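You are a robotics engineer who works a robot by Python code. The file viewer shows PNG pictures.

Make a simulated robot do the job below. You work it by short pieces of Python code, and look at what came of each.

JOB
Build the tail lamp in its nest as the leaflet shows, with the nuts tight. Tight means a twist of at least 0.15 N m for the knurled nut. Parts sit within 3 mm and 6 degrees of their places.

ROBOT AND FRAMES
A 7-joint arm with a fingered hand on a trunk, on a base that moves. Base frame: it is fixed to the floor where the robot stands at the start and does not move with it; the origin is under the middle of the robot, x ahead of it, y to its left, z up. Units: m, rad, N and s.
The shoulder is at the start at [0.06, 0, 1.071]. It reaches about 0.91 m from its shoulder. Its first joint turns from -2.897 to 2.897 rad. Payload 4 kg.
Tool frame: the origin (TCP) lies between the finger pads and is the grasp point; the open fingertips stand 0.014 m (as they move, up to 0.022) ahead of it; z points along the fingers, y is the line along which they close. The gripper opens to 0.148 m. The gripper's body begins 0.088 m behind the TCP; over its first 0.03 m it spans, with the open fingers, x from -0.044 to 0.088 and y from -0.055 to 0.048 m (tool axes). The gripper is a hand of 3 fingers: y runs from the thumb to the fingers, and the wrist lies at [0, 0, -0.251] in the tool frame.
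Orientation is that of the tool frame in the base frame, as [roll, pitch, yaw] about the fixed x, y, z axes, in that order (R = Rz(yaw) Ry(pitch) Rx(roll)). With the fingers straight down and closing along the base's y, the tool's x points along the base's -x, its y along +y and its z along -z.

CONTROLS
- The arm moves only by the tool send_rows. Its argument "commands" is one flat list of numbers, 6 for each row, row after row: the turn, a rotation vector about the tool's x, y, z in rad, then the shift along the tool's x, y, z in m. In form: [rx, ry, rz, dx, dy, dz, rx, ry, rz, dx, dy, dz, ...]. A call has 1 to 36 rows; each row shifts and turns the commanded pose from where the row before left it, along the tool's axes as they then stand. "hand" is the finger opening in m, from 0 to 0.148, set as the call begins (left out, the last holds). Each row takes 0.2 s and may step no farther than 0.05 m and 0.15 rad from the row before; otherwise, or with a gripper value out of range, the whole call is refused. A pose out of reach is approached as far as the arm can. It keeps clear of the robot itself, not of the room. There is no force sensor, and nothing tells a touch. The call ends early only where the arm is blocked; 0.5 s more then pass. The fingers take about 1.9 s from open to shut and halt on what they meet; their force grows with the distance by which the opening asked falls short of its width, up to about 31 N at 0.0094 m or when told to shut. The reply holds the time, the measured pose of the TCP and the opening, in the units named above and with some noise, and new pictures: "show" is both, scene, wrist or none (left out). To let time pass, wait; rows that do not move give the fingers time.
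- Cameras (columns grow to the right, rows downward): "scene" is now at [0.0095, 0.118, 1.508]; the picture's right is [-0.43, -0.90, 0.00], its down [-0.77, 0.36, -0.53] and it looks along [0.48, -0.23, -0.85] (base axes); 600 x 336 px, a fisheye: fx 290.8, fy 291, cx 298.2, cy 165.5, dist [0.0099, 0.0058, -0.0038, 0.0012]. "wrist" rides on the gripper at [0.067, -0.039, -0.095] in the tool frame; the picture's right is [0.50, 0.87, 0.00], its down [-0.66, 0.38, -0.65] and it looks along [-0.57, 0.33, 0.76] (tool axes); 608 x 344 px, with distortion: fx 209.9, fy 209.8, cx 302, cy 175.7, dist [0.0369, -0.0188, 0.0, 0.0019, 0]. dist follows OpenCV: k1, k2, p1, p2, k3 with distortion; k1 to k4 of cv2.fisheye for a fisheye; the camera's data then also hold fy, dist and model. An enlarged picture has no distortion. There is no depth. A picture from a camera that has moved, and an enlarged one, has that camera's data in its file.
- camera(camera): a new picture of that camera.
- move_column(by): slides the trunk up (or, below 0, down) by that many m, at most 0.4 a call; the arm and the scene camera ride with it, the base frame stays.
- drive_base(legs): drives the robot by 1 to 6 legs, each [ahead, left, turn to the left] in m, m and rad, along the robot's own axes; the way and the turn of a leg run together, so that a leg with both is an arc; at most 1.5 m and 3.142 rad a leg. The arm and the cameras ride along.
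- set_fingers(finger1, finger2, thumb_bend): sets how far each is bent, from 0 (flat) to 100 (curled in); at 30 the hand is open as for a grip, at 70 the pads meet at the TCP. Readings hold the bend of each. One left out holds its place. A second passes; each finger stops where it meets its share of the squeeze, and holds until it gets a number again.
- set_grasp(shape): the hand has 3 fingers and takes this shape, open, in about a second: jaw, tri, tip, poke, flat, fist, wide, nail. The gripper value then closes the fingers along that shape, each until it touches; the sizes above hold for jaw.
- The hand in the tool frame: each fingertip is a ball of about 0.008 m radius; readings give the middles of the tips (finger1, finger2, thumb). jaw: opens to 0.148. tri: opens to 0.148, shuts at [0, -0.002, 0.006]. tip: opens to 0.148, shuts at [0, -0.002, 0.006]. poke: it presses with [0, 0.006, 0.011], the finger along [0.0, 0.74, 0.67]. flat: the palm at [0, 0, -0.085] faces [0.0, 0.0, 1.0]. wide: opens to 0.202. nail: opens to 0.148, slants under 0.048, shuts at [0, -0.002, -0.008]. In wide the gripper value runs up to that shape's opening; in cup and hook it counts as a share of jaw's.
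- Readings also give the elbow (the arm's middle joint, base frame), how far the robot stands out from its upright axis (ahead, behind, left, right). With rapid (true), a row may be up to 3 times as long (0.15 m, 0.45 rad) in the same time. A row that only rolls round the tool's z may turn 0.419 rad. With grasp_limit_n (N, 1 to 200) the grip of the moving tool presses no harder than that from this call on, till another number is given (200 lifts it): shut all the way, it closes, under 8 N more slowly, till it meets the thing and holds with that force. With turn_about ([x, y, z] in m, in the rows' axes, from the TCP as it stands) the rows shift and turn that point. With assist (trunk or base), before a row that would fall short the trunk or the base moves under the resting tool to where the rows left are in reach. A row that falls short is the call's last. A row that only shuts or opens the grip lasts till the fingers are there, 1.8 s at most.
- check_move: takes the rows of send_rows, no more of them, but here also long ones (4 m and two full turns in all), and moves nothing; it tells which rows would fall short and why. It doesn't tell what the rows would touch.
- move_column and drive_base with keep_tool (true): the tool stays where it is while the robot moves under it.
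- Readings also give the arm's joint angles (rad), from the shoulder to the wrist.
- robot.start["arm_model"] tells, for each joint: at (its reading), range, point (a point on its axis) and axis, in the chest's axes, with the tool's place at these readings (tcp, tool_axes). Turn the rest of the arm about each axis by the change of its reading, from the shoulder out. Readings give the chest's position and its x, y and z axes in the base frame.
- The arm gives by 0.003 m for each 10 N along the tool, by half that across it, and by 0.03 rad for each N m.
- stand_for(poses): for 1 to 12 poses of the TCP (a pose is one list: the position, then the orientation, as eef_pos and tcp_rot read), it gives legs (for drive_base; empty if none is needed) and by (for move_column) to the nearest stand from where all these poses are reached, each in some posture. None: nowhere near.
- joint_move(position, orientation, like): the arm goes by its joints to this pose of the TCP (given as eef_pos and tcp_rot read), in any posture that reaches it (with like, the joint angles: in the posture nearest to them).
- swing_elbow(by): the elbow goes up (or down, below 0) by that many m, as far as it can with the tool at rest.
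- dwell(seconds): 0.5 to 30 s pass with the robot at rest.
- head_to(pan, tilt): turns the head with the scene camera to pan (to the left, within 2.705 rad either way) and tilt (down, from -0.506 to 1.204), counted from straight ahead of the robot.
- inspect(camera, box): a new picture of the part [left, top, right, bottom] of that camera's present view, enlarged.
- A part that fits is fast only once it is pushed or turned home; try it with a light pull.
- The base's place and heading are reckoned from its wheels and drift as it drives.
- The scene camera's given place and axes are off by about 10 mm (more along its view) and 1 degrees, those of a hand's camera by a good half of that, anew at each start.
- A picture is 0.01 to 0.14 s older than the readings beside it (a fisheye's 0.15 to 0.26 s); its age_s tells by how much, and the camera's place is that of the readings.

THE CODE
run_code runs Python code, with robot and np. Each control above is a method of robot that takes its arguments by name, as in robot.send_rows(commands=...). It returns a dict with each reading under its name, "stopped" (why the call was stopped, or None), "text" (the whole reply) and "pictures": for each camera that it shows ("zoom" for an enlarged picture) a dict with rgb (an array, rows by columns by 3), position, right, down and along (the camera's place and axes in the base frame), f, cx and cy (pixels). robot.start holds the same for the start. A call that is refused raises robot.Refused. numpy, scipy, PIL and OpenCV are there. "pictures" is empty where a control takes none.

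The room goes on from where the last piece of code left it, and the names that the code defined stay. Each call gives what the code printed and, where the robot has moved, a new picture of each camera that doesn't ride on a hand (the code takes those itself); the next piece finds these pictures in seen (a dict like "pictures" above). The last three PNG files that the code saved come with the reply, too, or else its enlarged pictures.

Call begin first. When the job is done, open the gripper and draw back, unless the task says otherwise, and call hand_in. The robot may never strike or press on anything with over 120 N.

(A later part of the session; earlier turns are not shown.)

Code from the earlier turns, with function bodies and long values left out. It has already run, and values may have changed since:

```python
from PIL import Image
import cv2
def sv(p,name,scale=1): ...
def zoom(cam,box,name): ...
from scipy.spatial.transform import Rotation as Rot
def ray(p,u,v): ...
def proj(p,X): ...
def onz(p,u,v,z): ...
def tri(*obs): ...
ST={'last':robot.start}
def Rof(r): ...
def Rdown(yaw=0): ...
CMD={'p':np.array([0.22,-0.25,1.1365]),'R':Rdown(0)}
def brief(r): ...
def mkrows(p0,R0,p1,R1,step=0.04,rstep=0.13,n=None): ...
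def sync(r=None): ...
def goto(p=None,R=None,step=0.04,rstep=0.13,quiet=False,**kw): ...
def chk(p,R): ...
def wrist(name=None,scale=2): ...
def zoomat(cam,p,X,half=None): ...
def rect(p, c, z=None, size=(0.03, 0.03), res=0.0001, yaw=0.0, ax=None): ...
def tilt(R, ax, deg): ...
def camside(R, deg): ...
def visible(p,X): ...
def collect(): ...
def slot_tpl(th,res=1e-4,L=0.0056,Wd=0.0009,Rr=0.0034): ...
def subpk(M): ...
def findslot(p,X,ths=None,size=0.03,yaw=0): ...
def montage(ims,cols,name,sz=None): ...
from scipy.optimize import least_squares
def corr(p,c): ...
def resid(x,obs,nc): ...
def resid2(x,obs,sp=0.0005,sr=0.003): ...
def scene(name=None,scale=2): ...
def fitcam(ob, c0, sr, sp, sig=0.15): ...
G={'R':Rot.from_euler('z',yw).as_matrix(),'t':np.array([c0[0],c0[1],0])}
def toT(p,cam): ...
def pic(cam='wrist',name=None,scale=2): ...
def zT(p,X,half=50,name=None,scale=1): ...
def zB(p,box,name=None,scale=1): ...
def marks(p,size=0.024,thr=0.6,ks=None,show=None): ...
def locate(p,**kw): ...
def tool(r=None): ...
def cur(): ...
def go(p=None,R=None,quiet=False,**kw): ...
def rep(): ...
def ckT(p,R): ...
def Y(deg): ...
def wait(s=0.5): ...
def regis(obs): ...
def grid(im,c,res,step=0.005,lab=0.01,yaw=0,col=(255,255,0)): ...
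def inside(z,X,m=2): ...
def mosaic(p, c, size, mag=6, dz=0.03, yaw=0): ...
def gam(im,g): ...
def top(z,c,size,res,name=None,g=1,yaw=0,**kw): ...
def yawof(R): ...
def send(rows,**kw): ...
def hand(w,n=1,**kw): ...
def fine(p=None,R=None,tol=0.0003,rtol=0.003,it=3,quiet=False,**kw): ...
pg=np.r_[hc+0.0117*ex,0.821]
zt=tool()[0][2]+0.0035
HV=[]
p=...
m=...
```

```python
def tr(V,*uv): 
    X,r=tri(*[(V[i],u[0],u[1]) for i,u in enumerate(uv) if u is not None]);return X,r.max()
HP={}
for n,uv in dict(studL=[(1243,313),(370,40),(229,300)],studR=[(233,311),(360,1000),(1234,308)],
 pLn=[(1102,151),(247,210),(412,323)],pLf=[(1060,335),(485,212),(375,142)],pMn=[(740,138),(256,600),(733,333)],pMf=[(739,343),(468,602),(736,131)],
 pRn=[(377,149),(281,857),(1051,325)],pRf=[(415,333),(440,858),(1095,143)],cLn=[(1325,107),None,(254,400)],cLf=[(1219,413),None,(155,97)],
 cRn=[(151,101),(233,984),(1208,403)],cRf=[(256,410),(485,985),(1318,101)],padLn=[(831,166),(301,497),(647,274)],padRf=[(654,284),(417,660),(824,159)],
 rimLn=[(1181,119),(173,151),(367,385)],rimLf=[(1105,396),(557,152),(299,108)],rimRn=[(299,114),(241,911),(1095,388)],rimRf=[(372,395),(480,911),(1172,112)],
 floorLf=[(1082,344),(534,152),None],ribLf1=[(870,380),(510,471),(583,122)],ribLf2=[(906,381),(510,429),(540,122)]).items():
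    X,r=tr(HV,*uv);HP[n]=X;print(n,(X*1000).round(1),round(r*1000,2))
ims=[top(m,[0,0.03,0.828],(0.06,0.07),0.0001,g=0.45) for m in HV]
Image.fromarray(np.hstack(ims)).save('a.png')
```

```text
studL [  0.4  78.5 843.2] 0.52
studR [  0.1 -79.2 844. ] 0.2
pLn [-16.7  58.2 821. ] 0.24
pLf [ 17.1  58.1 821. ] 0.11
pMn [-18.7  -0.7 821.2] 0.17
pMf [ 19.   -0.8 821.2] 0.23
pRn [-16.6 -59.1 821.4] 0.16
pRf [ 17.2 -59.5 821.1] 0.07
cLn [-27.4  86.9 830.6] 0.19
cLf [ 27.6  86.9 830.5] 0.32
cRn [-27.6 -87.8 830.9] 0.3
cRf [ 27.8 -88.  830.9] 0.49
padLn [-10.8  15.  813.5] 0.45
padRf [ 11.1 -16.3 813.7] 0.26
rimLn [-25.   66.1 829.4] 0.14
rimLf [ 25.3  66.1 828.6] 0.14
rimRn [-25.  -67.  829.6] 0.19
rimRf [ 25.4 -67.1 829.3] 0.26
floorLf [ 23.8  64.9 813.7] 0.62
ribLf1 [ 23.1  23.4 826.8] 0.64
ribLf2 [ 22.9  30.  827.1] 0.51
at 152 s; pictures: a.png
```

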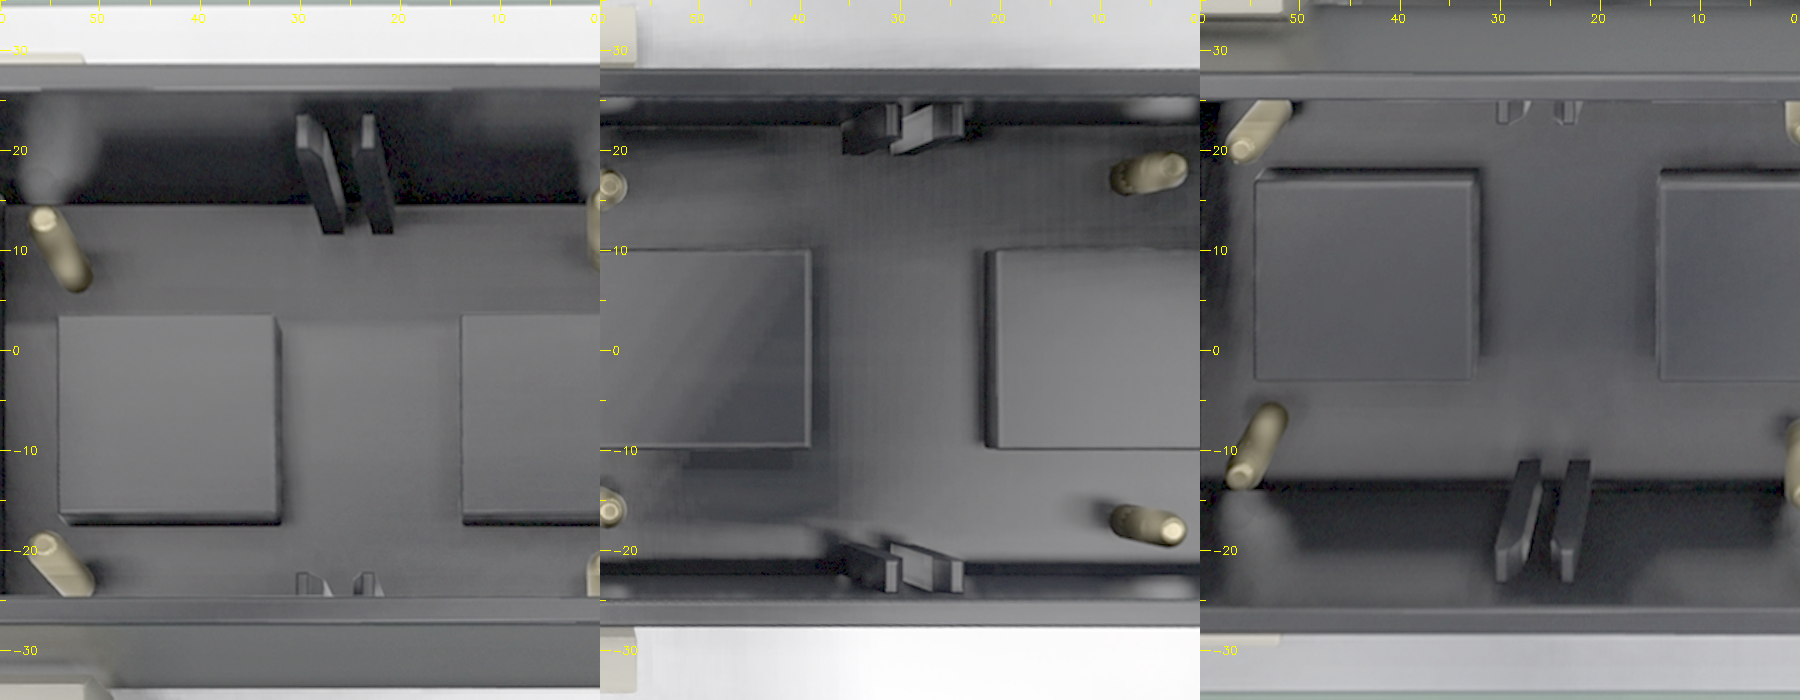

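```python
DV=[]
for pp,yy in [([0.13,0.11,0.885],-150),([0.135,0.12,0.885],-70),([0.13,0.12,0.885],20)]:
    go(pp,Y(yy));wait();p=locate(pic('wrist'));DV.append(mosaic(p,[0.14,0.115,0.805],(0.07,0.07),mag=5,dz=0.03))
for i,m in enumerate(DV): Image.fromarray(gam(m['rgb'],0.8)).save('h%d.png'%i);print(m['rgb'].shape,m['position'])
```

```text
t 154.0 T [0.1273 0.112  0.8852] err [-2.7  2.   0.2] rot [1. 1. 3.] w 0.1473 bend [30.0, 30.0, 31.0] j7 0.66
wrist marks ['nBL', 'nBR', 'nFL', 'sFL', 'sFR', 'sBR'] corr [ 0.3  1.9  0.5 -1.8 -0.   0.7] res 0.29
t 157.1 T [0.1341 0.1217 0.8856] err [-0.9  1.7  0.6] rot [-2. -0.  0.] w 0.1473 bend [30.0, 30.0, 31.0] j7 -0.478
wrist marks ['nBL', 'nBR', 'sFL', 'sBL'] corr [ 1.3  1.1 -0.3 -0.9  0.8 -1.6] res 0.11
t 160.6 T [0.1291 0.1211 0.8847] err [-0.9  1.1 -0.3] rot [-3.  3.  7.] w 0.1473 bend [30.0, 30.0, 31.0] j7 -1.777
wrist marks ['nBL', 'sFL', 'sBL'] corr [ 0.3  3.8 -3.8  1.  -0.9 -1. ] res 0.44
(665, 642, 3) [0.1682 0.1882 0.9834]
(615, 622, 3) [0.0668 0.1761 0.9841]
(653, 653, 3) [0.0771 0.0571 0.9832]
at 161 s; pictures: scene, h0.png, h1.png, h2.png
```

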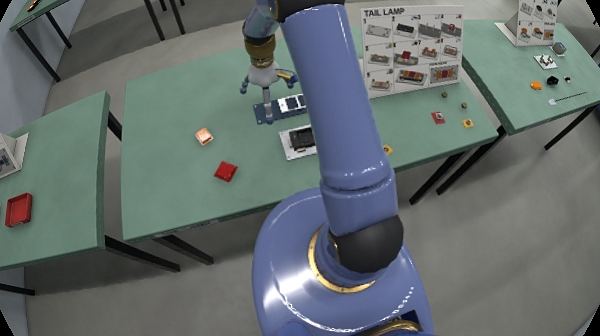

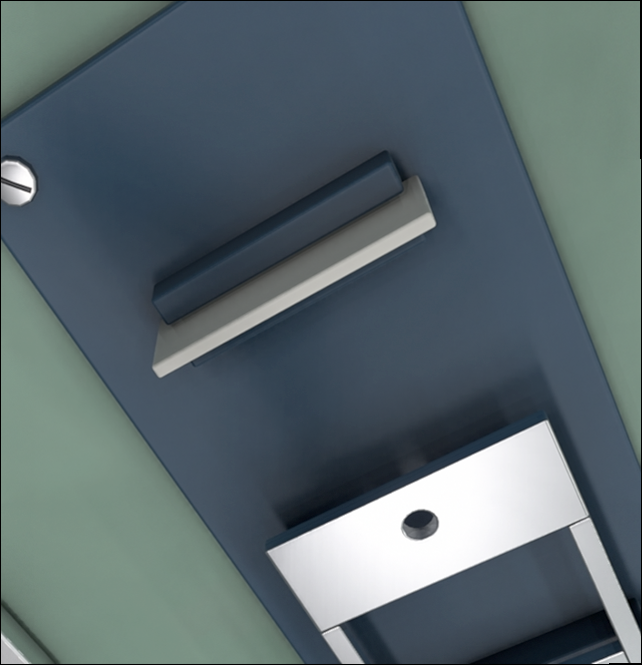

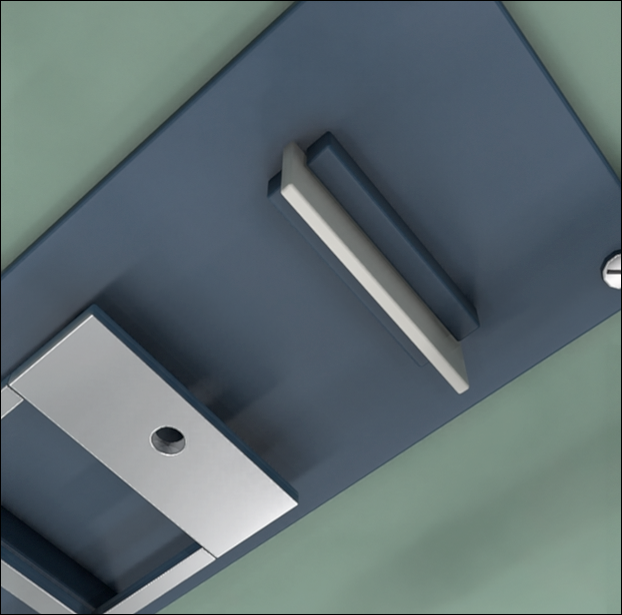

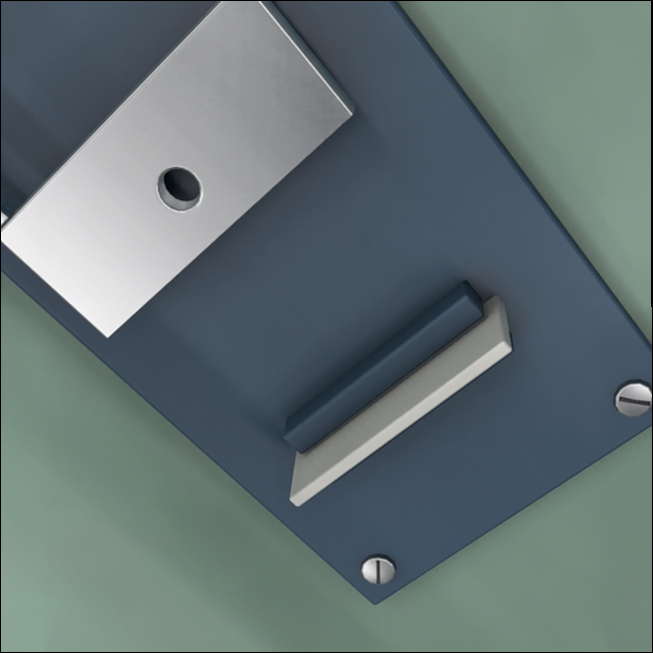

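```python
for n,uv in dict(dNear=[(157,373),(285,191),(510,347)],dFar=[(434,226),(465,390),(294,503)],hole=[(420,524),(167,440),(180,189)],bzN=[(267,550),(93,315),(353,114)],bzF=[(546,420),(297,503),(107,337)],
  dbN=[(161,322),(294,142),None],holdN=[(168,321),(307,150),None],holdF=[(402,183),(461,339),None]).items():
    X,r=tr(DV,*uv);print(n,(X*1000).round(1),round(r*1000,2))
ims=[top(m,[0.14,0.125,0.822],(0.05,0.07),0.0001) for m in DV]
Image.fromarray(np.hstack(ims)).save('a.png')
```

```text
dNear [115.5 129.6 822.7] 0.26
dFar [163.6 129.5 823. ] 0.61
hole [139.7  78.8 817.7] 0.38
bzN [112.4  87.6 817.5] 0.13
bzF [167.1  87.7 817.8] 0.23
dbN [115.5 130.6 804.4] 0.18
holdN [117.4 131.5 806.9] 0.69
holdF [161.6 132.2 809.6] 0.13
at 161 s; pictures: a.png
```

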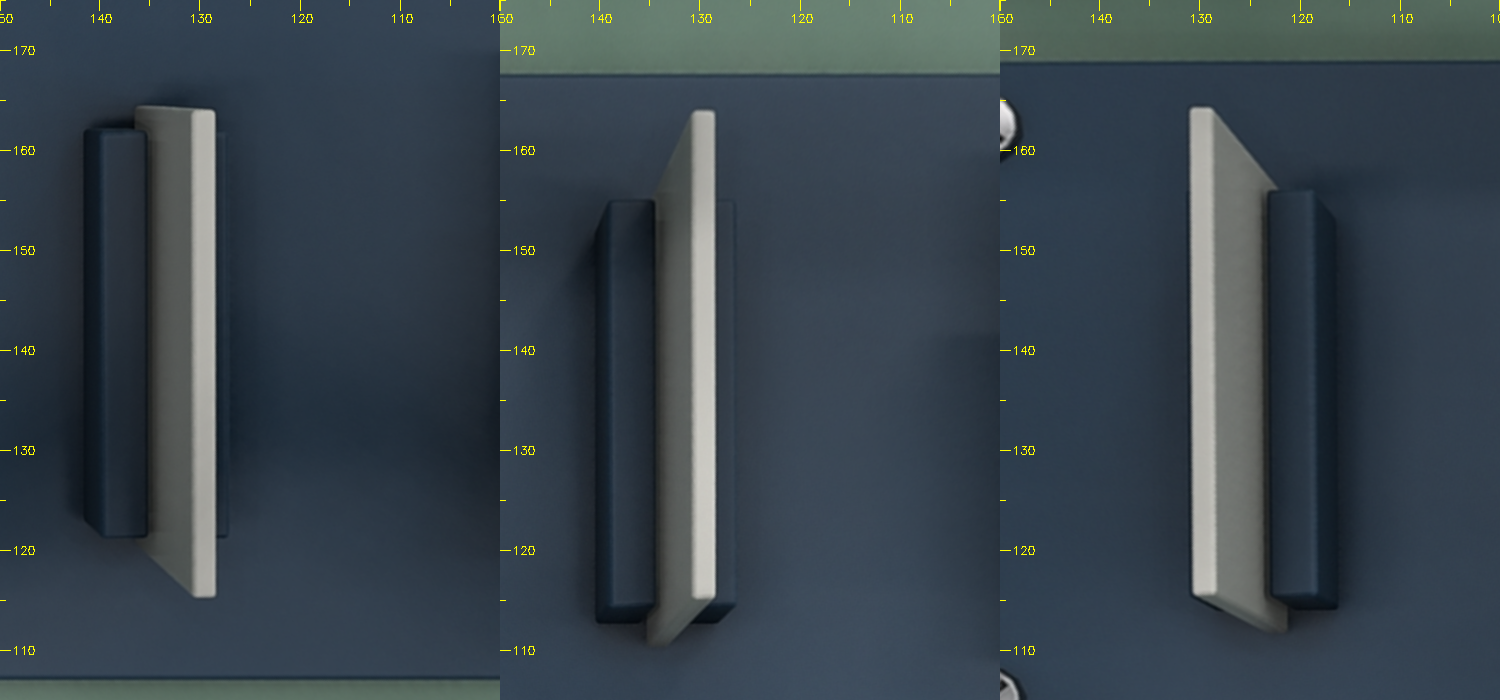

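```python
def jm(p,R,like):
    P=G['R']@np.array(p,float)+G['t'];Rb=G['R']@R
    r=robot.joint_move(position=[float(x) for x in P],orientation=[float(x) for x in Rot.from_matrix(Rb).as_euler('xyz')],like=like)
    ST['last']=r;CMD['p']=P;CMD['R']=Rb;rep();print(r['joint angles'],r['elbow'],r['stopped'])
go([0.1,0.13,1.0],Y(0))
jm([0.1,0.13,1.0],Y(0),[0.8,0.8,1.1,1.6,-0.8,1.2,-1.2])
hand(0.03)
fine([0.1396,0.1296+0.004,0.845],Y(0),it=2);print(ST['last']['joint angles'])
s=locate(pic('scene'),size=0.04)
zT(s,[0.1396,0.13,0.85],30,'a.png',1.5);p=pic('wrist');zT(p,[0.1396,0.13,0.825],110,'b.png',2);
```

```text
t 162.1 T [0.0978 0.1312 0.9973] err [-2.2  1.2 -2.7] rot [ 6. -1. -1.] w 0.1473 bend [30.0, 30.0, 31.0] j7 -1.447
t 164.0 T [0.0994 0.1295 0.999 ] err [-0.6 -0.5 -1. ] rot [-1.  1.  6.] w 0.1473 bend [30.0, 30.0, 31.0] j7 -0.909
[0.614, 0.742, 1.056, 1.717, -0.71, 1.121, -0.909] [0.3435, -0.1382, 1.3678] None
it 2 t 171.3 T [0.1398 0.1334 0.8447] err [ 0.2 -0.2 -0.3] rot [-2.  2. -1.] w 0.0295 bend [62.0, 62.0, 62.0] j7 -0.826
[0.421, 1.052, 0.81, 1.599, -0.923, 0.911, -0.826]
scene marks ['nBL', 'nFL', 'sFL'] corr [-0.7 -0.9  0.2  0.   0.5  0.1] res 0.13
at 171 s; pictures: scene, a.png, b.png
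```

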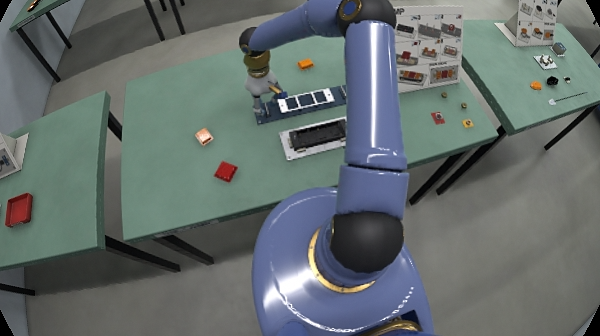

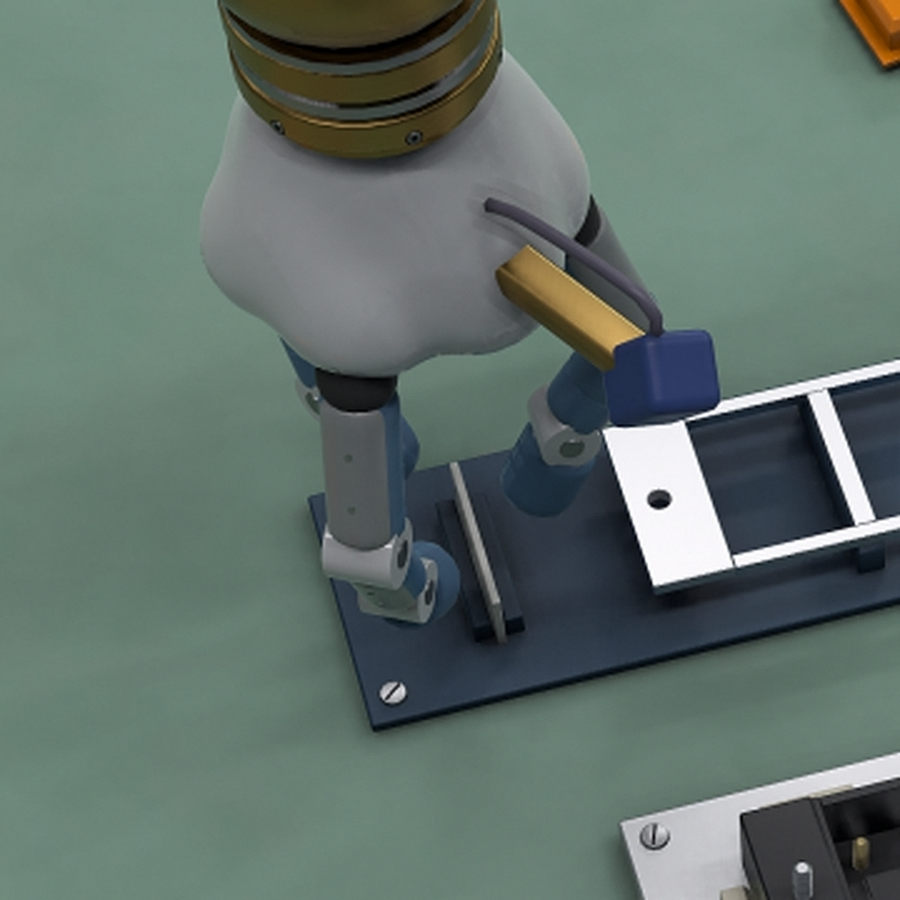

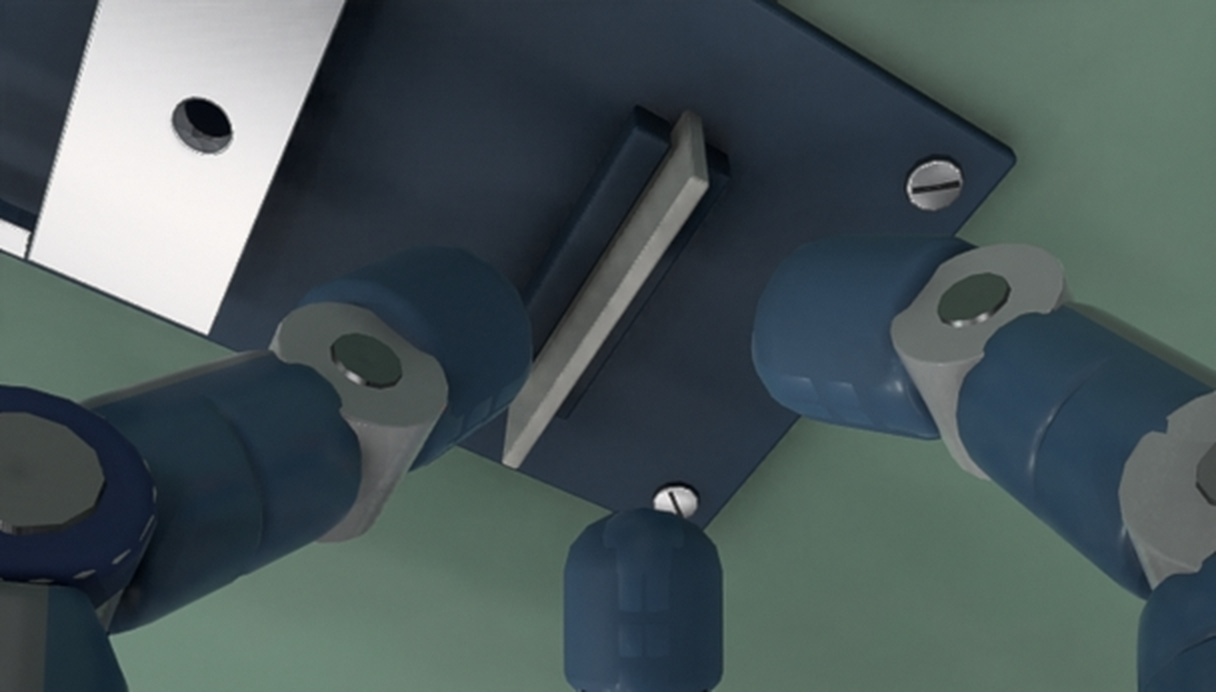

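```python
zs=zT(s,[0.1396,0.13,0.85],30);zw=zT(p,[0.1396,0.13,0.825],110)
pm,Rm=tool()
def intool(X): pm,Rm=tool();return Rm.T@(np.array(X)-pm)
for n,a,b in [('thumb dip',(571,447),(366,360)),('f1 dip',(431,580),(973,298)),('div near top',(499,609),(699,183)),('div far top',(456,465),(511,465))]:
    X,r=tri((zs,a[0]/1.5,a[1]/1.5),(zw,b[0]/2,b[1]/2));print(n,(X*1000).round(1),(intool(X)*1000).round(1),r*1000)
print(ST['last']['fingertips'])
print(onz(zw,699/2,183/2,0.8224),onz(zw,511/2,465/2,0.8224))
pl=locate(p)
```

```text
thumb dip [134.1 101.7 854.2] [  5.7 -31.7  -9.4] [0.5223 0.5223]
f1 dip [101.4 146.  855. ] [ 38.5  12.5 -10.3] [0.4703 0.4703]
div near top [118.  129.5 817.1] [21.8 -3.9 27.6] [1.4179 1.4179]
div far top [163.8 128.9 822.2] [-24.   -4.5  22.4] [1.1375 1.1375]
[[0.0198, 0.0105, 0.0064], [-0.0201, 0.012, 0.0067], [0.0001, -0.0229, 0.0055]]
[0.117  0.1289 0.8224] [0.1651 0.1291 0.8224]
wrist marks ['sFL', 'sBL'] corr [ 0.4  2.5 -1.   1.1 -0.6 -1.1] res 0.08
at 171 s; pictures: 486_zoom.png, 487_zoom.png, 488_zoom.png
```

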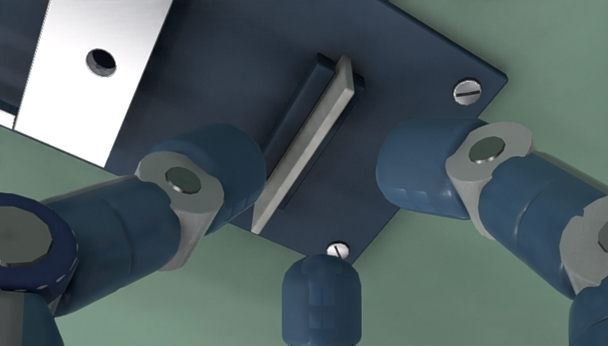

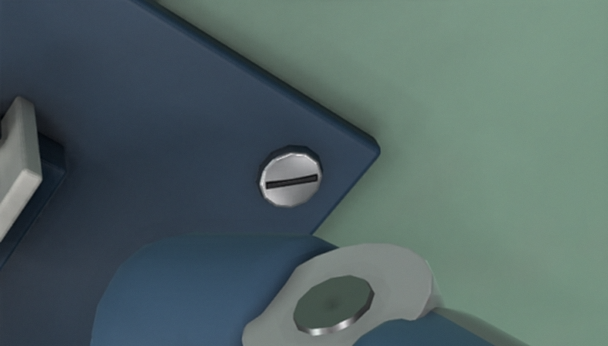

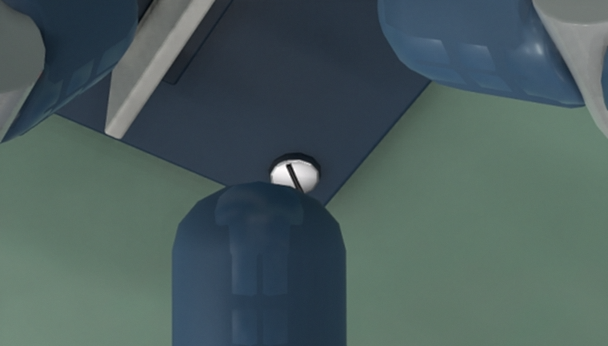

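```python
fine([0.141,0.133,0.8250],Y(0),step=0.007,it=2)
hand(0.016);wait();print(ST['last']['fingertips'])
a=zT(pic(),[0.14,0.13,0.82],100)
hand(0.0,grasp_limit_n=7);wait();rep();print(ST['last']['fingertips'])
b=zT(pic(),[0.14,0.13,0.82],100)
montage([a['rgb'],b['rgb']],2,'a.png')
zT(pic('scene'),[0.14,0.13,0.83],20,'b.png');
```

```text
it 2 t 174.7 T [0.1405 0.1315 0.8244] err [-0.5 -1.5 -0.6] rot [ 6. -3. -0.] w 0.0295 bend [62.0, 62.0, 62.0] j7 -0.81
[[0.0124, 0.0074, 0.0055], [-0.014, 0.0083, 0.0061], [-0.0003, -0.0159, 0.0058]]
t 178.1 T [0.1394 0.1322 0.8247] err [-1.6 -0.8 -0.3] rot [ 5. -4. -1.] w 0.0026 bend [71.0, 69.0, 69.0] j7 -0.81
[[0.0057, 0.0045, 0.005], [-0.0061, 0.0075, 0.0057], [0.0003, -0.0101, 0.0059]]
at 178 s; pictures: scene, a.png, b.png
```

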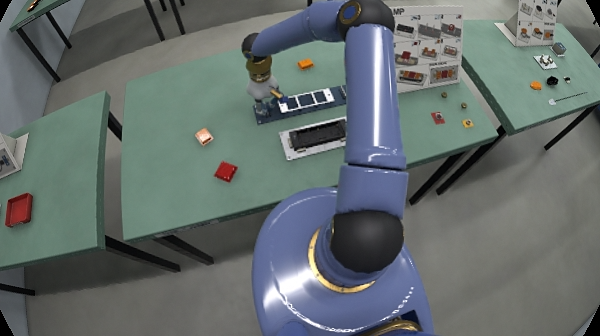

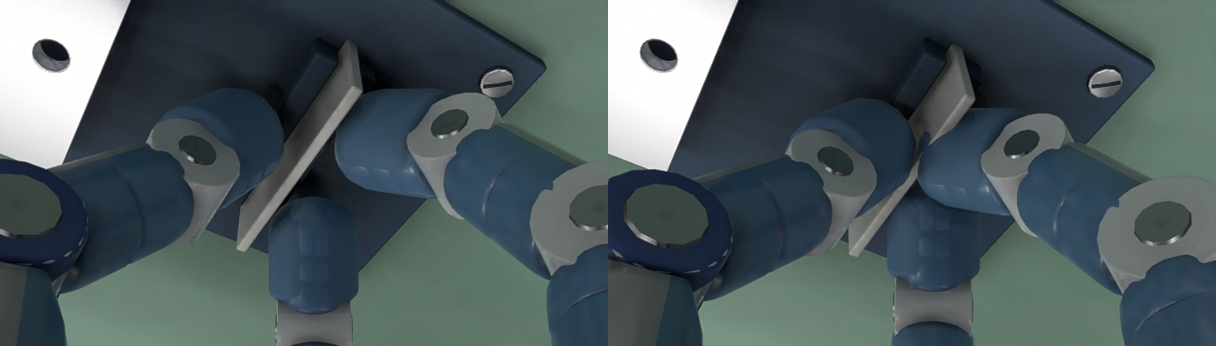

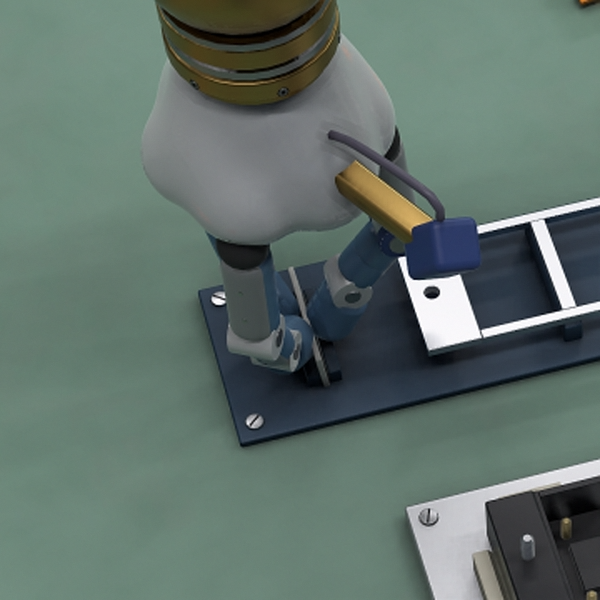

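```python
go([0.141,0.133,0.84],step=0.004);go([0.141,0.133,0.868],step=0.012);wait();print(ST['last']['fingertips'])
a=zT(pic(),tool()[0]-[0,0,0.012],80)
go([0.0,0.030,0.868],step=0.025)
fine([0.0,0.030,0.853],it=2,step=0.008)
p=locate(pic());s=locate(pic('scene'),size=0.03)
zw=mosaic(p,[0,0.027,0.82],(0.03,0.06),mag=6,dz=0.035);zs=zT(s,[0,0.027,0.835],14)
sv(zw,'a.png',1.5);sv(zs,'b.png',1.5);print(ST['last']['fingertips'])
```

```text
t 179.2 T [0.139 0.132 0.841] err [-2. -1.  1.] rot [ 5. -4. -1.] w 0.0026 bend [71.0, 71.0, 69.0] j7 -0.819
t 180.4 T [0.1399 0.1314 0.8693] err [-1.1 -1.6  1.3] rot [-3. -1. -2.] w 0.0026 bend [71.0, 71.0, 69.0] j7 -0.838
[[0.0057, 0.0045, 0.005], [-0.0063, 0.005, 0.005], [0.0003, -0.0101, 0.0059]]
t 182.8 T [-0.0018  0.0273  0.8648] err [-1.8 -2.7 -3.2] rot [-1. -3. -2.] w 0.0026 bend [71.0, 71.0, 69.0] j7 -0.838
it 2 t 186.0 T [0.0005 0.0298 0.8535] err [ 0.5 -0.2  0.5] rot [-1. -1. -2.] w 0.003 bend [71.0, 71.0, 69.0] j7 -0.798
wrist marks ['nBL', 'nBR', 'nFL', 'sFL', 'sBL', 'sFR', 'sBR'] corr [ 1.9  4.7 -0.6 -1.   1.2 -1.5] res 0.62
scene marks ['nBL', 'nBR', 'nFL', 'nFR', 'sFL', 'sBL', 'sFR', 'sBR'] corr [-0.8  0.7 -0.5 -1.2  0.3 -1.7] res 0.22
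[[0.0051, 0.0025, 0.0046], [-0.0063, 0.005, 0.005], [0.0003, -0.0101, 0.0059]]
at 186 s; pictures: scene, a.png, b.png
```

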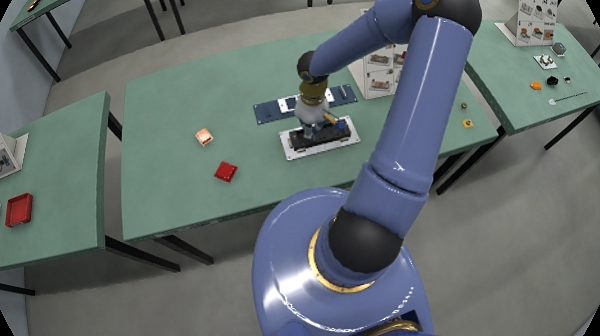

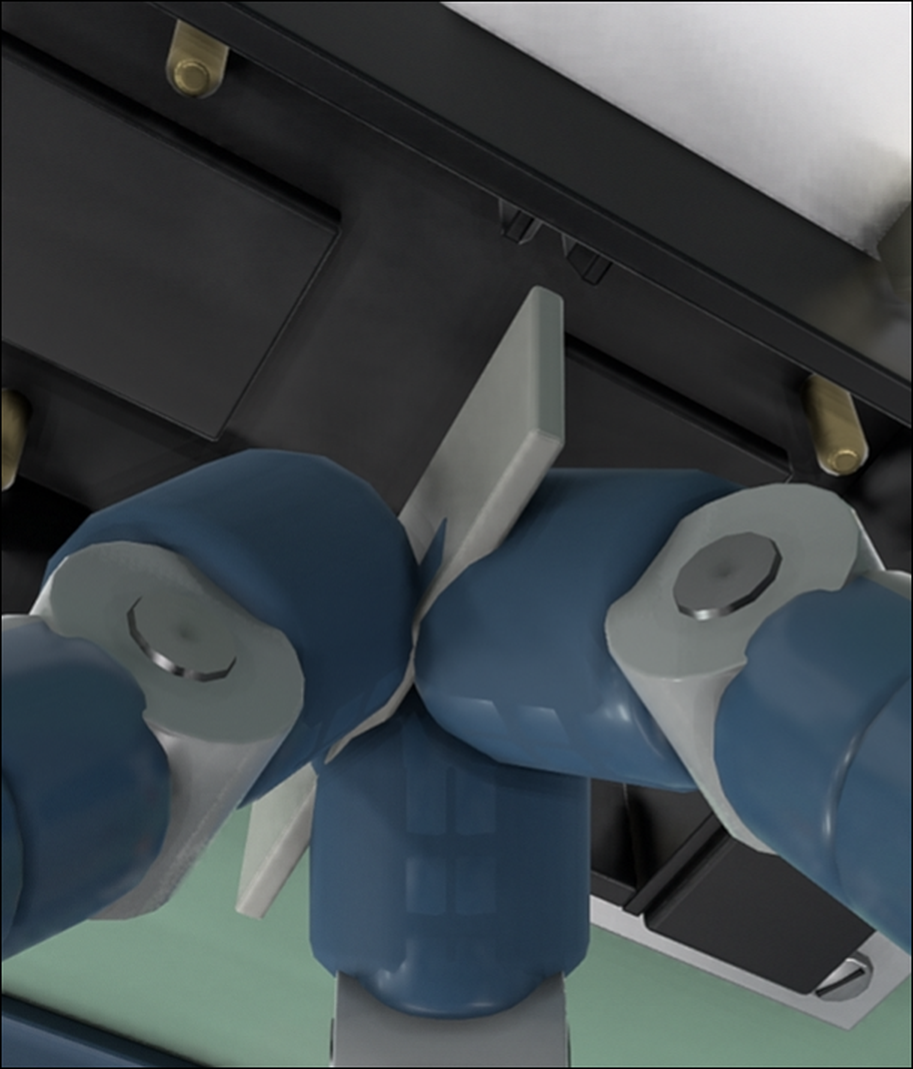

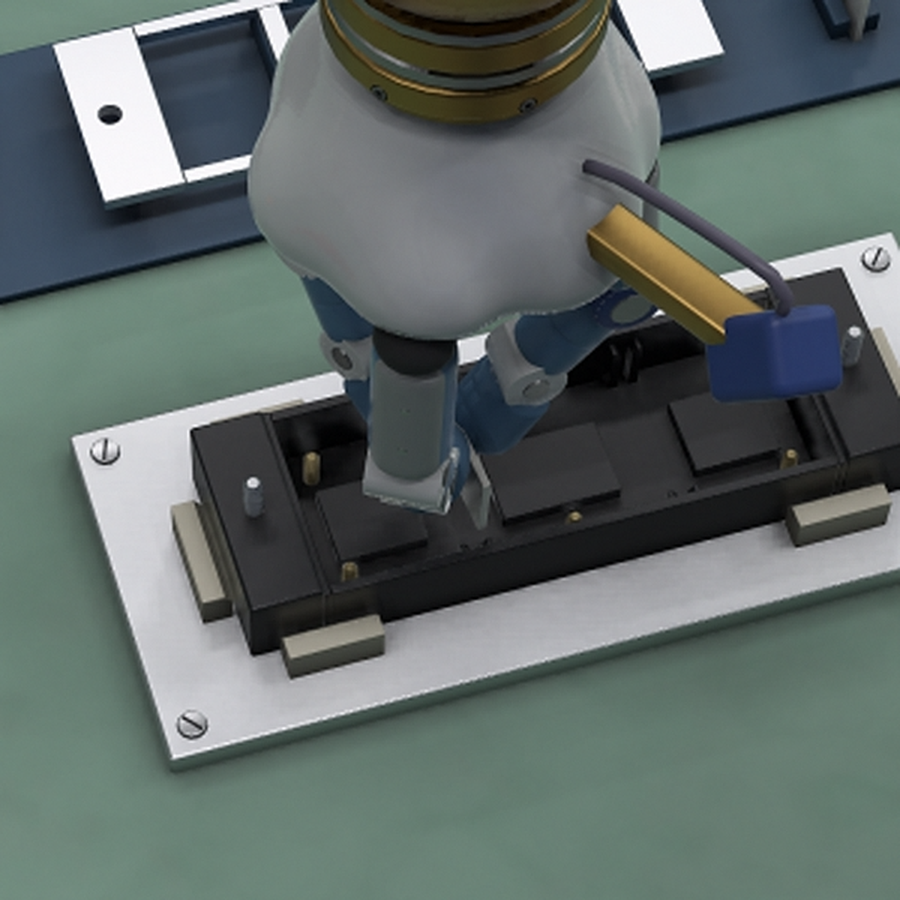

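```python
def pose(x): return Rot.from_rotvec(x[3:]).as_matrix(),x[:3]
def fitpose(picks,x0,sig0,verbose=True):
    # picks: (picture, model point, (u,v), sigma_px)
    x0=np.array(x0,float)
    def f(x):
        R,t=pose(x);o=[]
        for z,M,uv,sg in picks: o+=list((proj(z,R@np.array(M)+t)[0]-uv)/sg)
        return np.r_[o,(x-x0)/sig0]
    s=least_squares(f,x0,x_scale=1e-3);sd=np.sqrt(np.diag(np.linalg.inv(s.jac.T@s.jac)))
    if verbose: print('pos',(s.x[:3]*1000).round(2),'rot deg',np.degrees(s.x[3:]).round(2),'sd',(sd[:3]*1000).round(2),np.degrees(sd[3:]).round(2),'res',f(s.x)[:-6].round(1))
    return s.x
def boxe(a,b,c,o=(0,0,0)):
    P=lambda i,j,k:np.array([i*a/2,j*b/2,k*c/2])+o;E=[]
    for i in(-1,1):
        for j in(-1,1): E+=[[P(i,j,-1),P(i,j,1)],[P(i,-1,j),P(i,1,j)],[P(-1,i,j),P(1,i,j)]]
    return E
def circ(c,r,n=32): return [np.array(c)+[r*np.cos(a),r*np.sin(a),0] for a in np.linspace(0,2*np.pi,n+1)]
def draw(z,items,scale=1.5,g=0.7,name=None):
    im=cv2.resize(gam(z['rgb'],g),None,fx=scale,fy=scale,interpolation=cv2.INTER_CUBIC)
    for E,x,col in items:
        R,t=pose(np.array(x,float))
        for e in E:
            uv=(proj(z,np.array(e)@R.T+t)+0.5)*scale-0.5
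            cv2.polylines(im,[np.round(uv*8).astype(np.int32)],False,col,1,cv2.LINE_AA,3)
    if name: Image.fromarray(im).save(name)
    return im
# housing model, about its middle; z as in the nest
HM=[circ([sx*0.0169,sy*0.05875,0.8212],0.001) for sx in(-1,1) for sy in(-1,1)]+[circ([sx*0.01885,0,0.8212],0.001) for sx in(-1,1)]+[circ([0,sy*0.07885,0.8436],0.0018) for sy in(-1,1)]
HM+=[[[-.0251,-.0666,.8293],[.0251,-.0666,.8293],[.0251,.0666,.8293],[-.0251,.0666,.8293],[-.0251,-.0666,.8293]],[[-.011,-.0156,.8136],[.011,-.0156,.8136],[.011,.0156,.8136],[-.011,.0156,.8136],[-.011,-.0156,.8136]]]
SL=[[[sx*.0251,sy*.0273+d,.8255],[sx*.0217,sy*.0273+d,.8255]] for sx in(-1,1) for sy in(-1,1) for d in(-.0027,.0027)]
HX=np.array([0.00015,-0.0005,0,0,0,0.])
DM=boxe(0.0486,0.0023,0.0184)
pm=tool()[0]
e=0.0002
xd=fitpose([(zw,[-.0243+e,0,.0092-e],np.array([546,437])/1.5,2),(zw,[-.0243+e,0,-.0092+e],np.array([547,291])/1.5,2),(zw,[.0243-e,0,.0092-e],np.array([250,914])/1.5,2),
 (zs,[-.0243+e,0,.0092-e],np.array([486,481])/1.5,2),(zs,[-.0243+e,0,-.0092+e],np.array([482,527])/1.5,2)],np.r_[0,0.027,pm[2]-0.0115,0,0,0],np.r_[.005,.005,.002,.2,.2,.2])
draw(zw,[(HM+SL,HX,(0,255,0)),(DM,xd,(255,0,0))],name='a.png');draw(zs,[(HM+SL,HX,(0,255,0)),(DM,xd,(255,0,0))],name='b.png');
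```

```text
pos [  2.1   27.01 841.75] rot deg [2.21 2.55 4.73] sd [0.36 0.24 0.57] [0.87 0.56 0.36] res [ 0.1  0.1 -0.   0.3  0.  -0.2  0.6  1.   0.3 -0.3]
at 186 s; pictures: a.png, b.png
```

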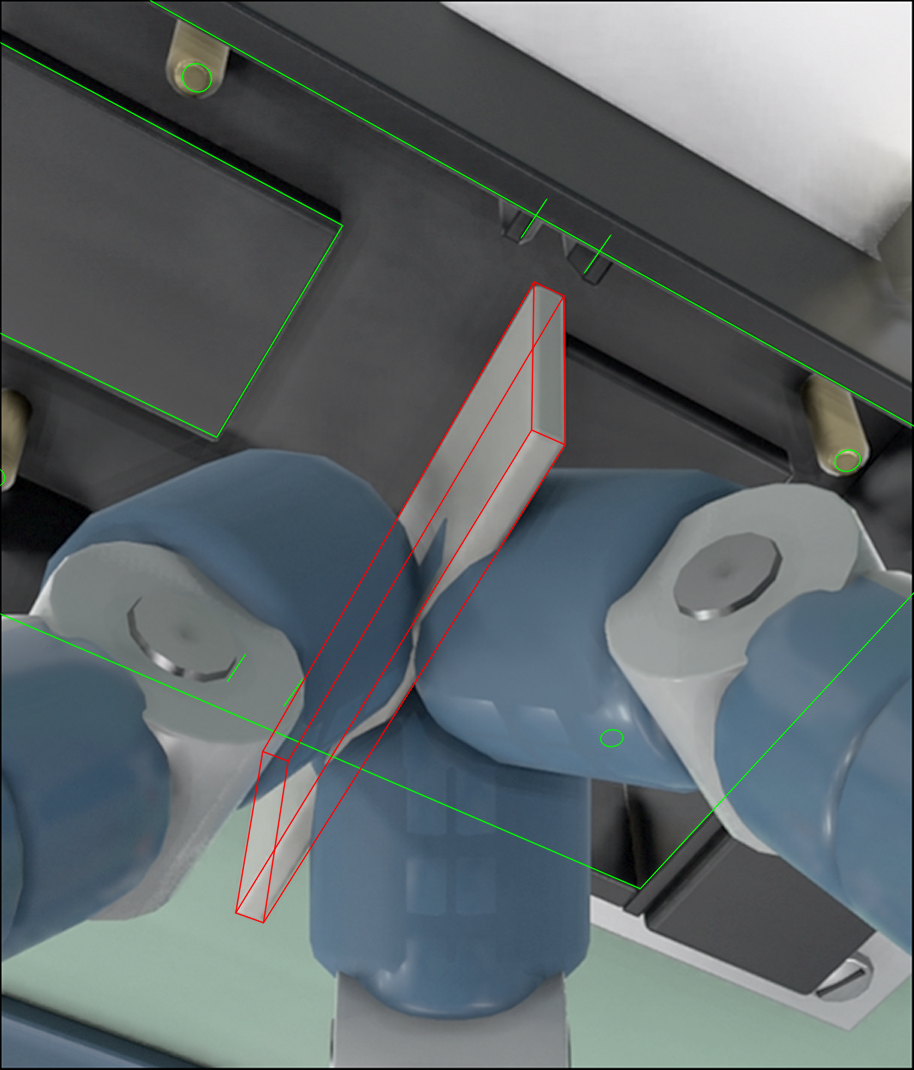

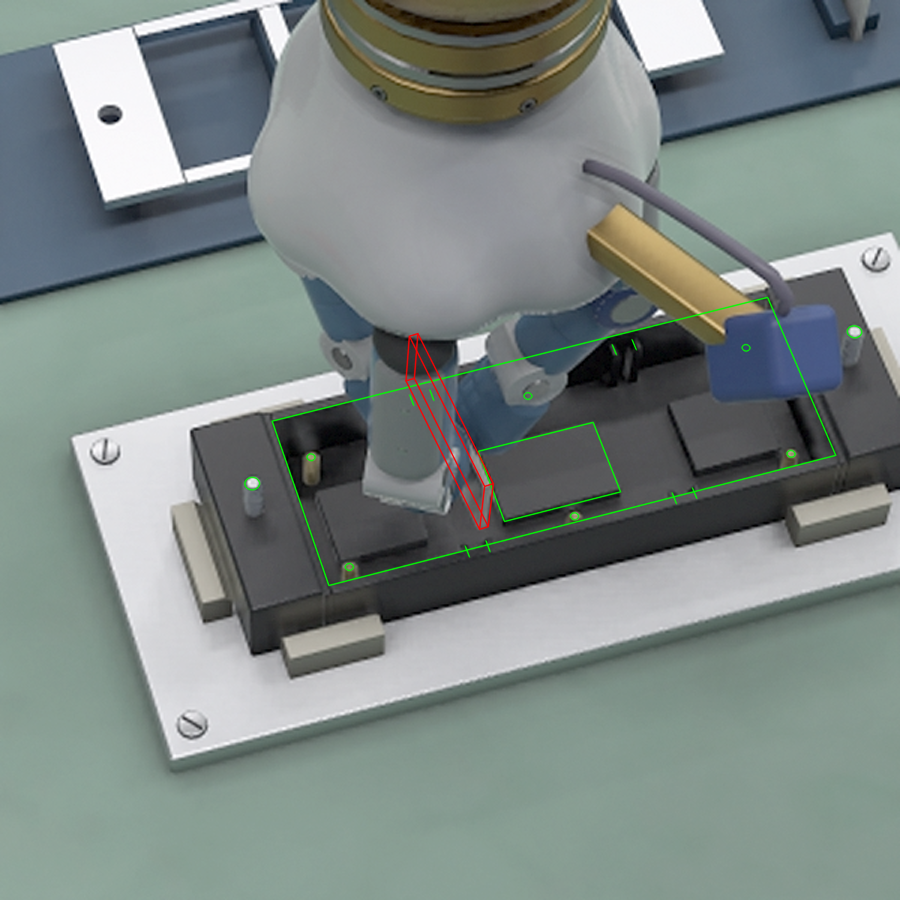

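```python
def align(x,xt,gain=1.,**kw):
    R,t=pose(np.array(x,float));Rt,tt=pose(np.array(xt,float));pm,Rm=tool()
    D=Rt@R.T
    return fine(tt+D@(pm-t),D@Rm,**kw)
def look(c,size=(0.03,0.06),dz=0.035,half=12,sc=True):
    p=locate(pic(),thr=0.68);zw=mosaic(p,c,size,mag=6,dz=dz)
    zs=None
    if sc: s=locate(pic('scene'),size=0.03,thr=0.68);zs=zT(s,np.array(c)+[0,0,dz/2],half)
    return zw,zs
xt=np.r_[0.00015,0.0268,0.8405,0,0,0]
align(xd,xt,it=3)
zw,zs=look([0,0.027,0.82])
draw(zw,[(HM+SL,HX,(0,255,0)),(DM,xt,(255,0,0))],name='a.png');draw(zs,[(HM+SL,HX,(0,255,0)),(DM,xt,(255,0,0))],name='b.png');print(ST['last']['fingertips'])
```

```text
it 3 t 190.0 T [-0.0016  0.0303  0.8519] err [ 0.2  0.1 -0.2] rot [2. 1. 2.] w 0.003 bend [71.0, 71.0, 69.0] j7 -0.616
wrist marks ['nBL', 'nBR', 'nFL', 'sFL', 'sBL', 'sFR', 'sBR'] corr [-1.7  0.2 -0.8  0.9  1.7 -0.6] res 0.82
scene marks ['nBL', 'nBR', 'nFL', 'nFR', 'sFL', 'sBL', 'sFR', 'sBR'] corr [-1.   0.8 -0.5 -1.3  0.2 -1.6] res 0.17
[[0.0051, 0.0025, 0.0046], [-0.0063, 0.005, 0.005], [0.0003, -0.0101, 0.0059]]
at 190 s; pictures: scene, a.png, b.png
```

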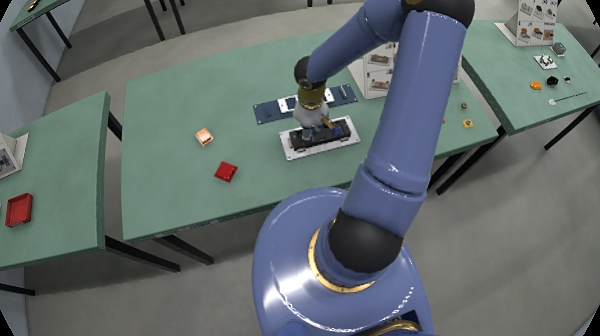

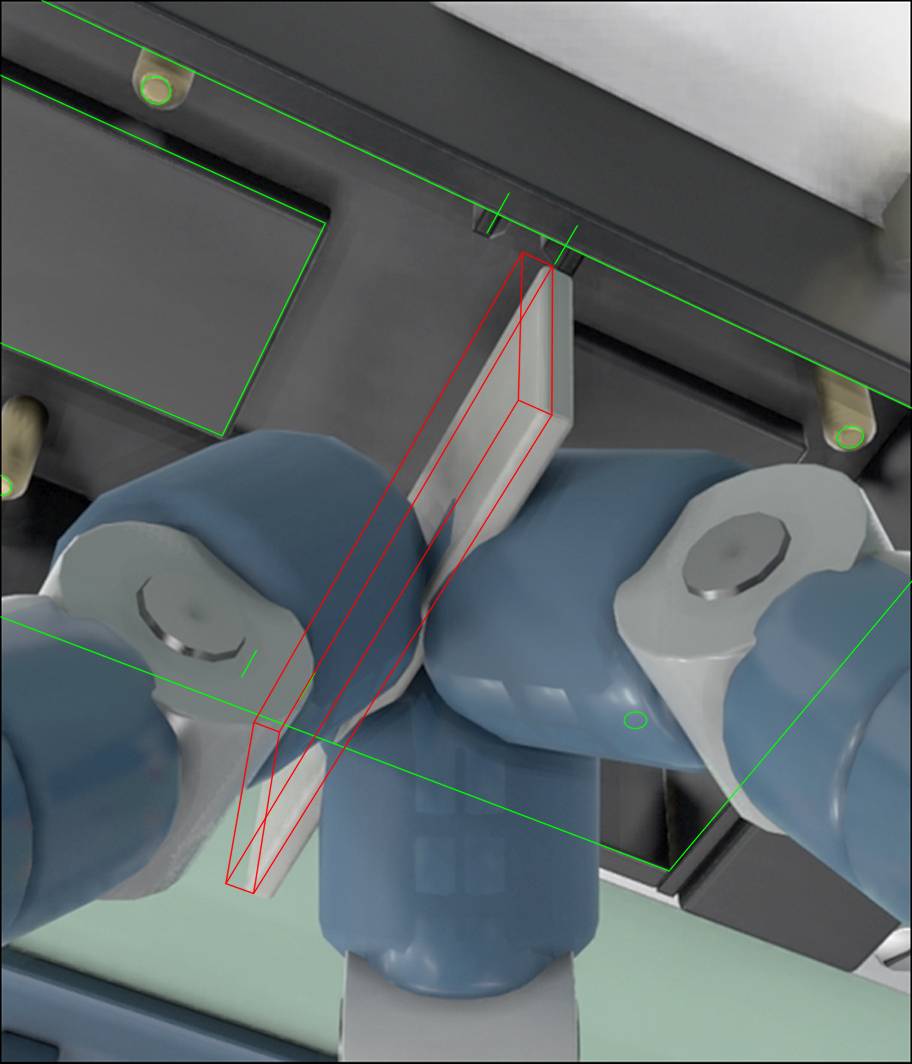

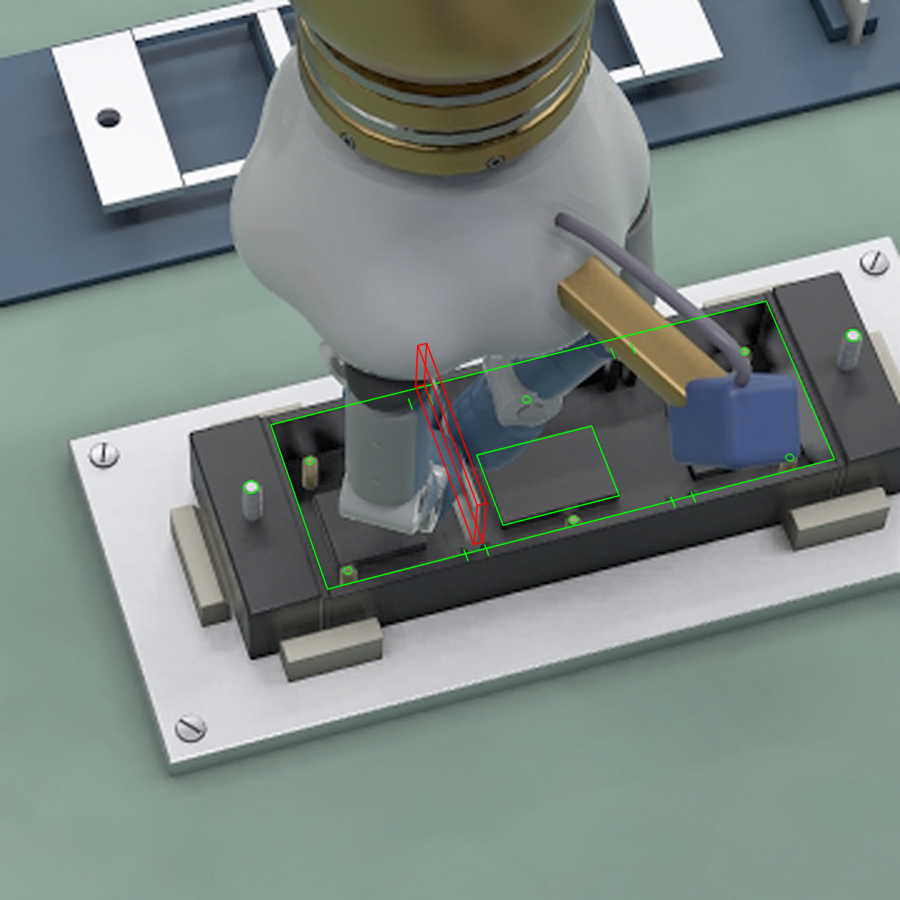

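```python
def camRt(p): return np.stack([p['right'],p['down'],p['along']],1),np.array(p['position'])
HOLD={}
def hold(z,x):
    Rc,tc=camRt(z);R,t=pose(x);HOLD['R']=Rc.T@R;HOLD['t']=Rc.T@(t-tc)
def held(p):
    Rc,tc=camRt(p);return np.r_[tc+Rc@HOLD['t'],Rot.from_matrix(Rc@HOLD['R']).as_rotvec()]
def show(x,l=''): print(l,(np.array(x[:3])*1000).round(2),np.degrees(x[3:]).round(2))
def nudge(x,xt,gain=1.,**kw):
    # shift the commanded pose by what takes the part from x to xt
    R,t=pose(np.array(x,float));Rt,tt=pose(np.array(xt,float));pc,Rc=cur();pm,_=tool()
    rv=Rot.from_matrix(Rt@R.T).as_rotvec()
    if np.linalg.norm(rv)<np.radians(0.7): rv=rv*0
    D=Rot.from_rotvec(rv*gain).as_matrix()
    go(pc+gain*(tt-t)+(D-np.eye(3))@(pm-t),D@Rc,quiet=True,**kw);wait(0.6)
def servo(xt,tol=0.0003,ztol=0.0008,it=5,ks=None,gain=0.8):
    for i in range(it+1):
        p=locate(pic(),thr=0.68,ks=ks,size=0.016);x=held(p);show(x,'  part')
        d=np.array(xt[:3])-x[:3];ang=Rot.from_matrix(pose(np.array(xt,float))[0]@pose(x)[0].T).magnitude()
        if (np.hypot(*d[:2])<tol and abs(d[2])<ztol and ang<np.radians(0.9)) or i==it: break
        nudge(x,xt,gain)
    return p,x
xd=fitpose([(zw,[-.0243+e,0,.0092-e],np.array([556,419])/1.5,2),(zw,[-.0243+e,0,-.0092+e],np.array([558,272])/1.5,2),(zw,[.0243-e,0,.0092-e],np.array([257,893])/1.5,2),
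 (zs,[-.0243+e,0,-.0092+e],np.array([473,546])/1.5,3)],np.r_[0,0.027,0.8405,0,0,0],np.r_[.005,.005,.001,.2,.2,.2])
hold(zw,xd)
KS=['nBL','nBR','nFL','nFR','sFL','sBL']
p,x=servo(xt,ks=KS)
zw=mosaic(p,[0,0.027,0.82],(0.03,0.06),mag=6,dz=0.035)
draw(zw,[(HM+SL,HX,(0,255,0)),(DM,x,(255,0,0))],name='a.png');
```

```text
pos [ -0.09  28.27 840.95] rot deg [ 0.33  0.08 -0.14] sd [0.45 0.22 0.62] [0.89 0.61 0.39] res [ 0.1 -0.1 -0.1  0.1  0.1 -0.2 -0.3 -0.7]
wrist marks ['nBL', 'nBR', 'nFL', 'sFL', 'sBL'] corr [-2.3 -0.1 -0.8  0.9  1.6 -0.6] res 0.21
  part [ -0.07  28.31 840.86] [ 0.33  0.04 -0.15]
wrist marks ['nBL', 'nBR', 'nFL', 'sFL', 'sBL'] corr [-0.5  1.2 -0.4  1.1  0.4  0.1] res 0.17
  part [ -0.4   26.94 840.42] [ 0.32  0.   -0.17]
wrist marks ['nBR', 'nFL', 'sFL', 'sBL'] corr [-0.9  0.2 -1.3  0.3  0.9 -1.4] res 0.06
  part [  0.69  26.54 841.47] [ 0.26  0.05 -0.11]
wrist marks ['nBL', 'nBR', 'nFL', 'sFL', 'sBL'] corr [-1.   2.  -0.2  1.  -0.6 -0.4] res 0.09
  part [ -0.24  26.8  840.05] [ 0.37  0.06 -0.11]
wrist marks ['nBR', 'nFL', 'sFL', 'sBL'] corr [ 0.   0.7 -2.4  0.8  0.8  0.4] res 0.09
  part [  0.5   25.48 841.11] [ 0.28  0.05 -0.08]
wrist marks ['nBL', 'nBR', 'nFL', 'sFL', 'sBL'] corr [-0.1  0.8 -0.8  0.9 -0.3  0.6] res 0.17
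  part [ -0.1   27.28 840.2 ] [ 0.3  -0.02 -0.17]
at 196 s; pictures: scene, a.png
```

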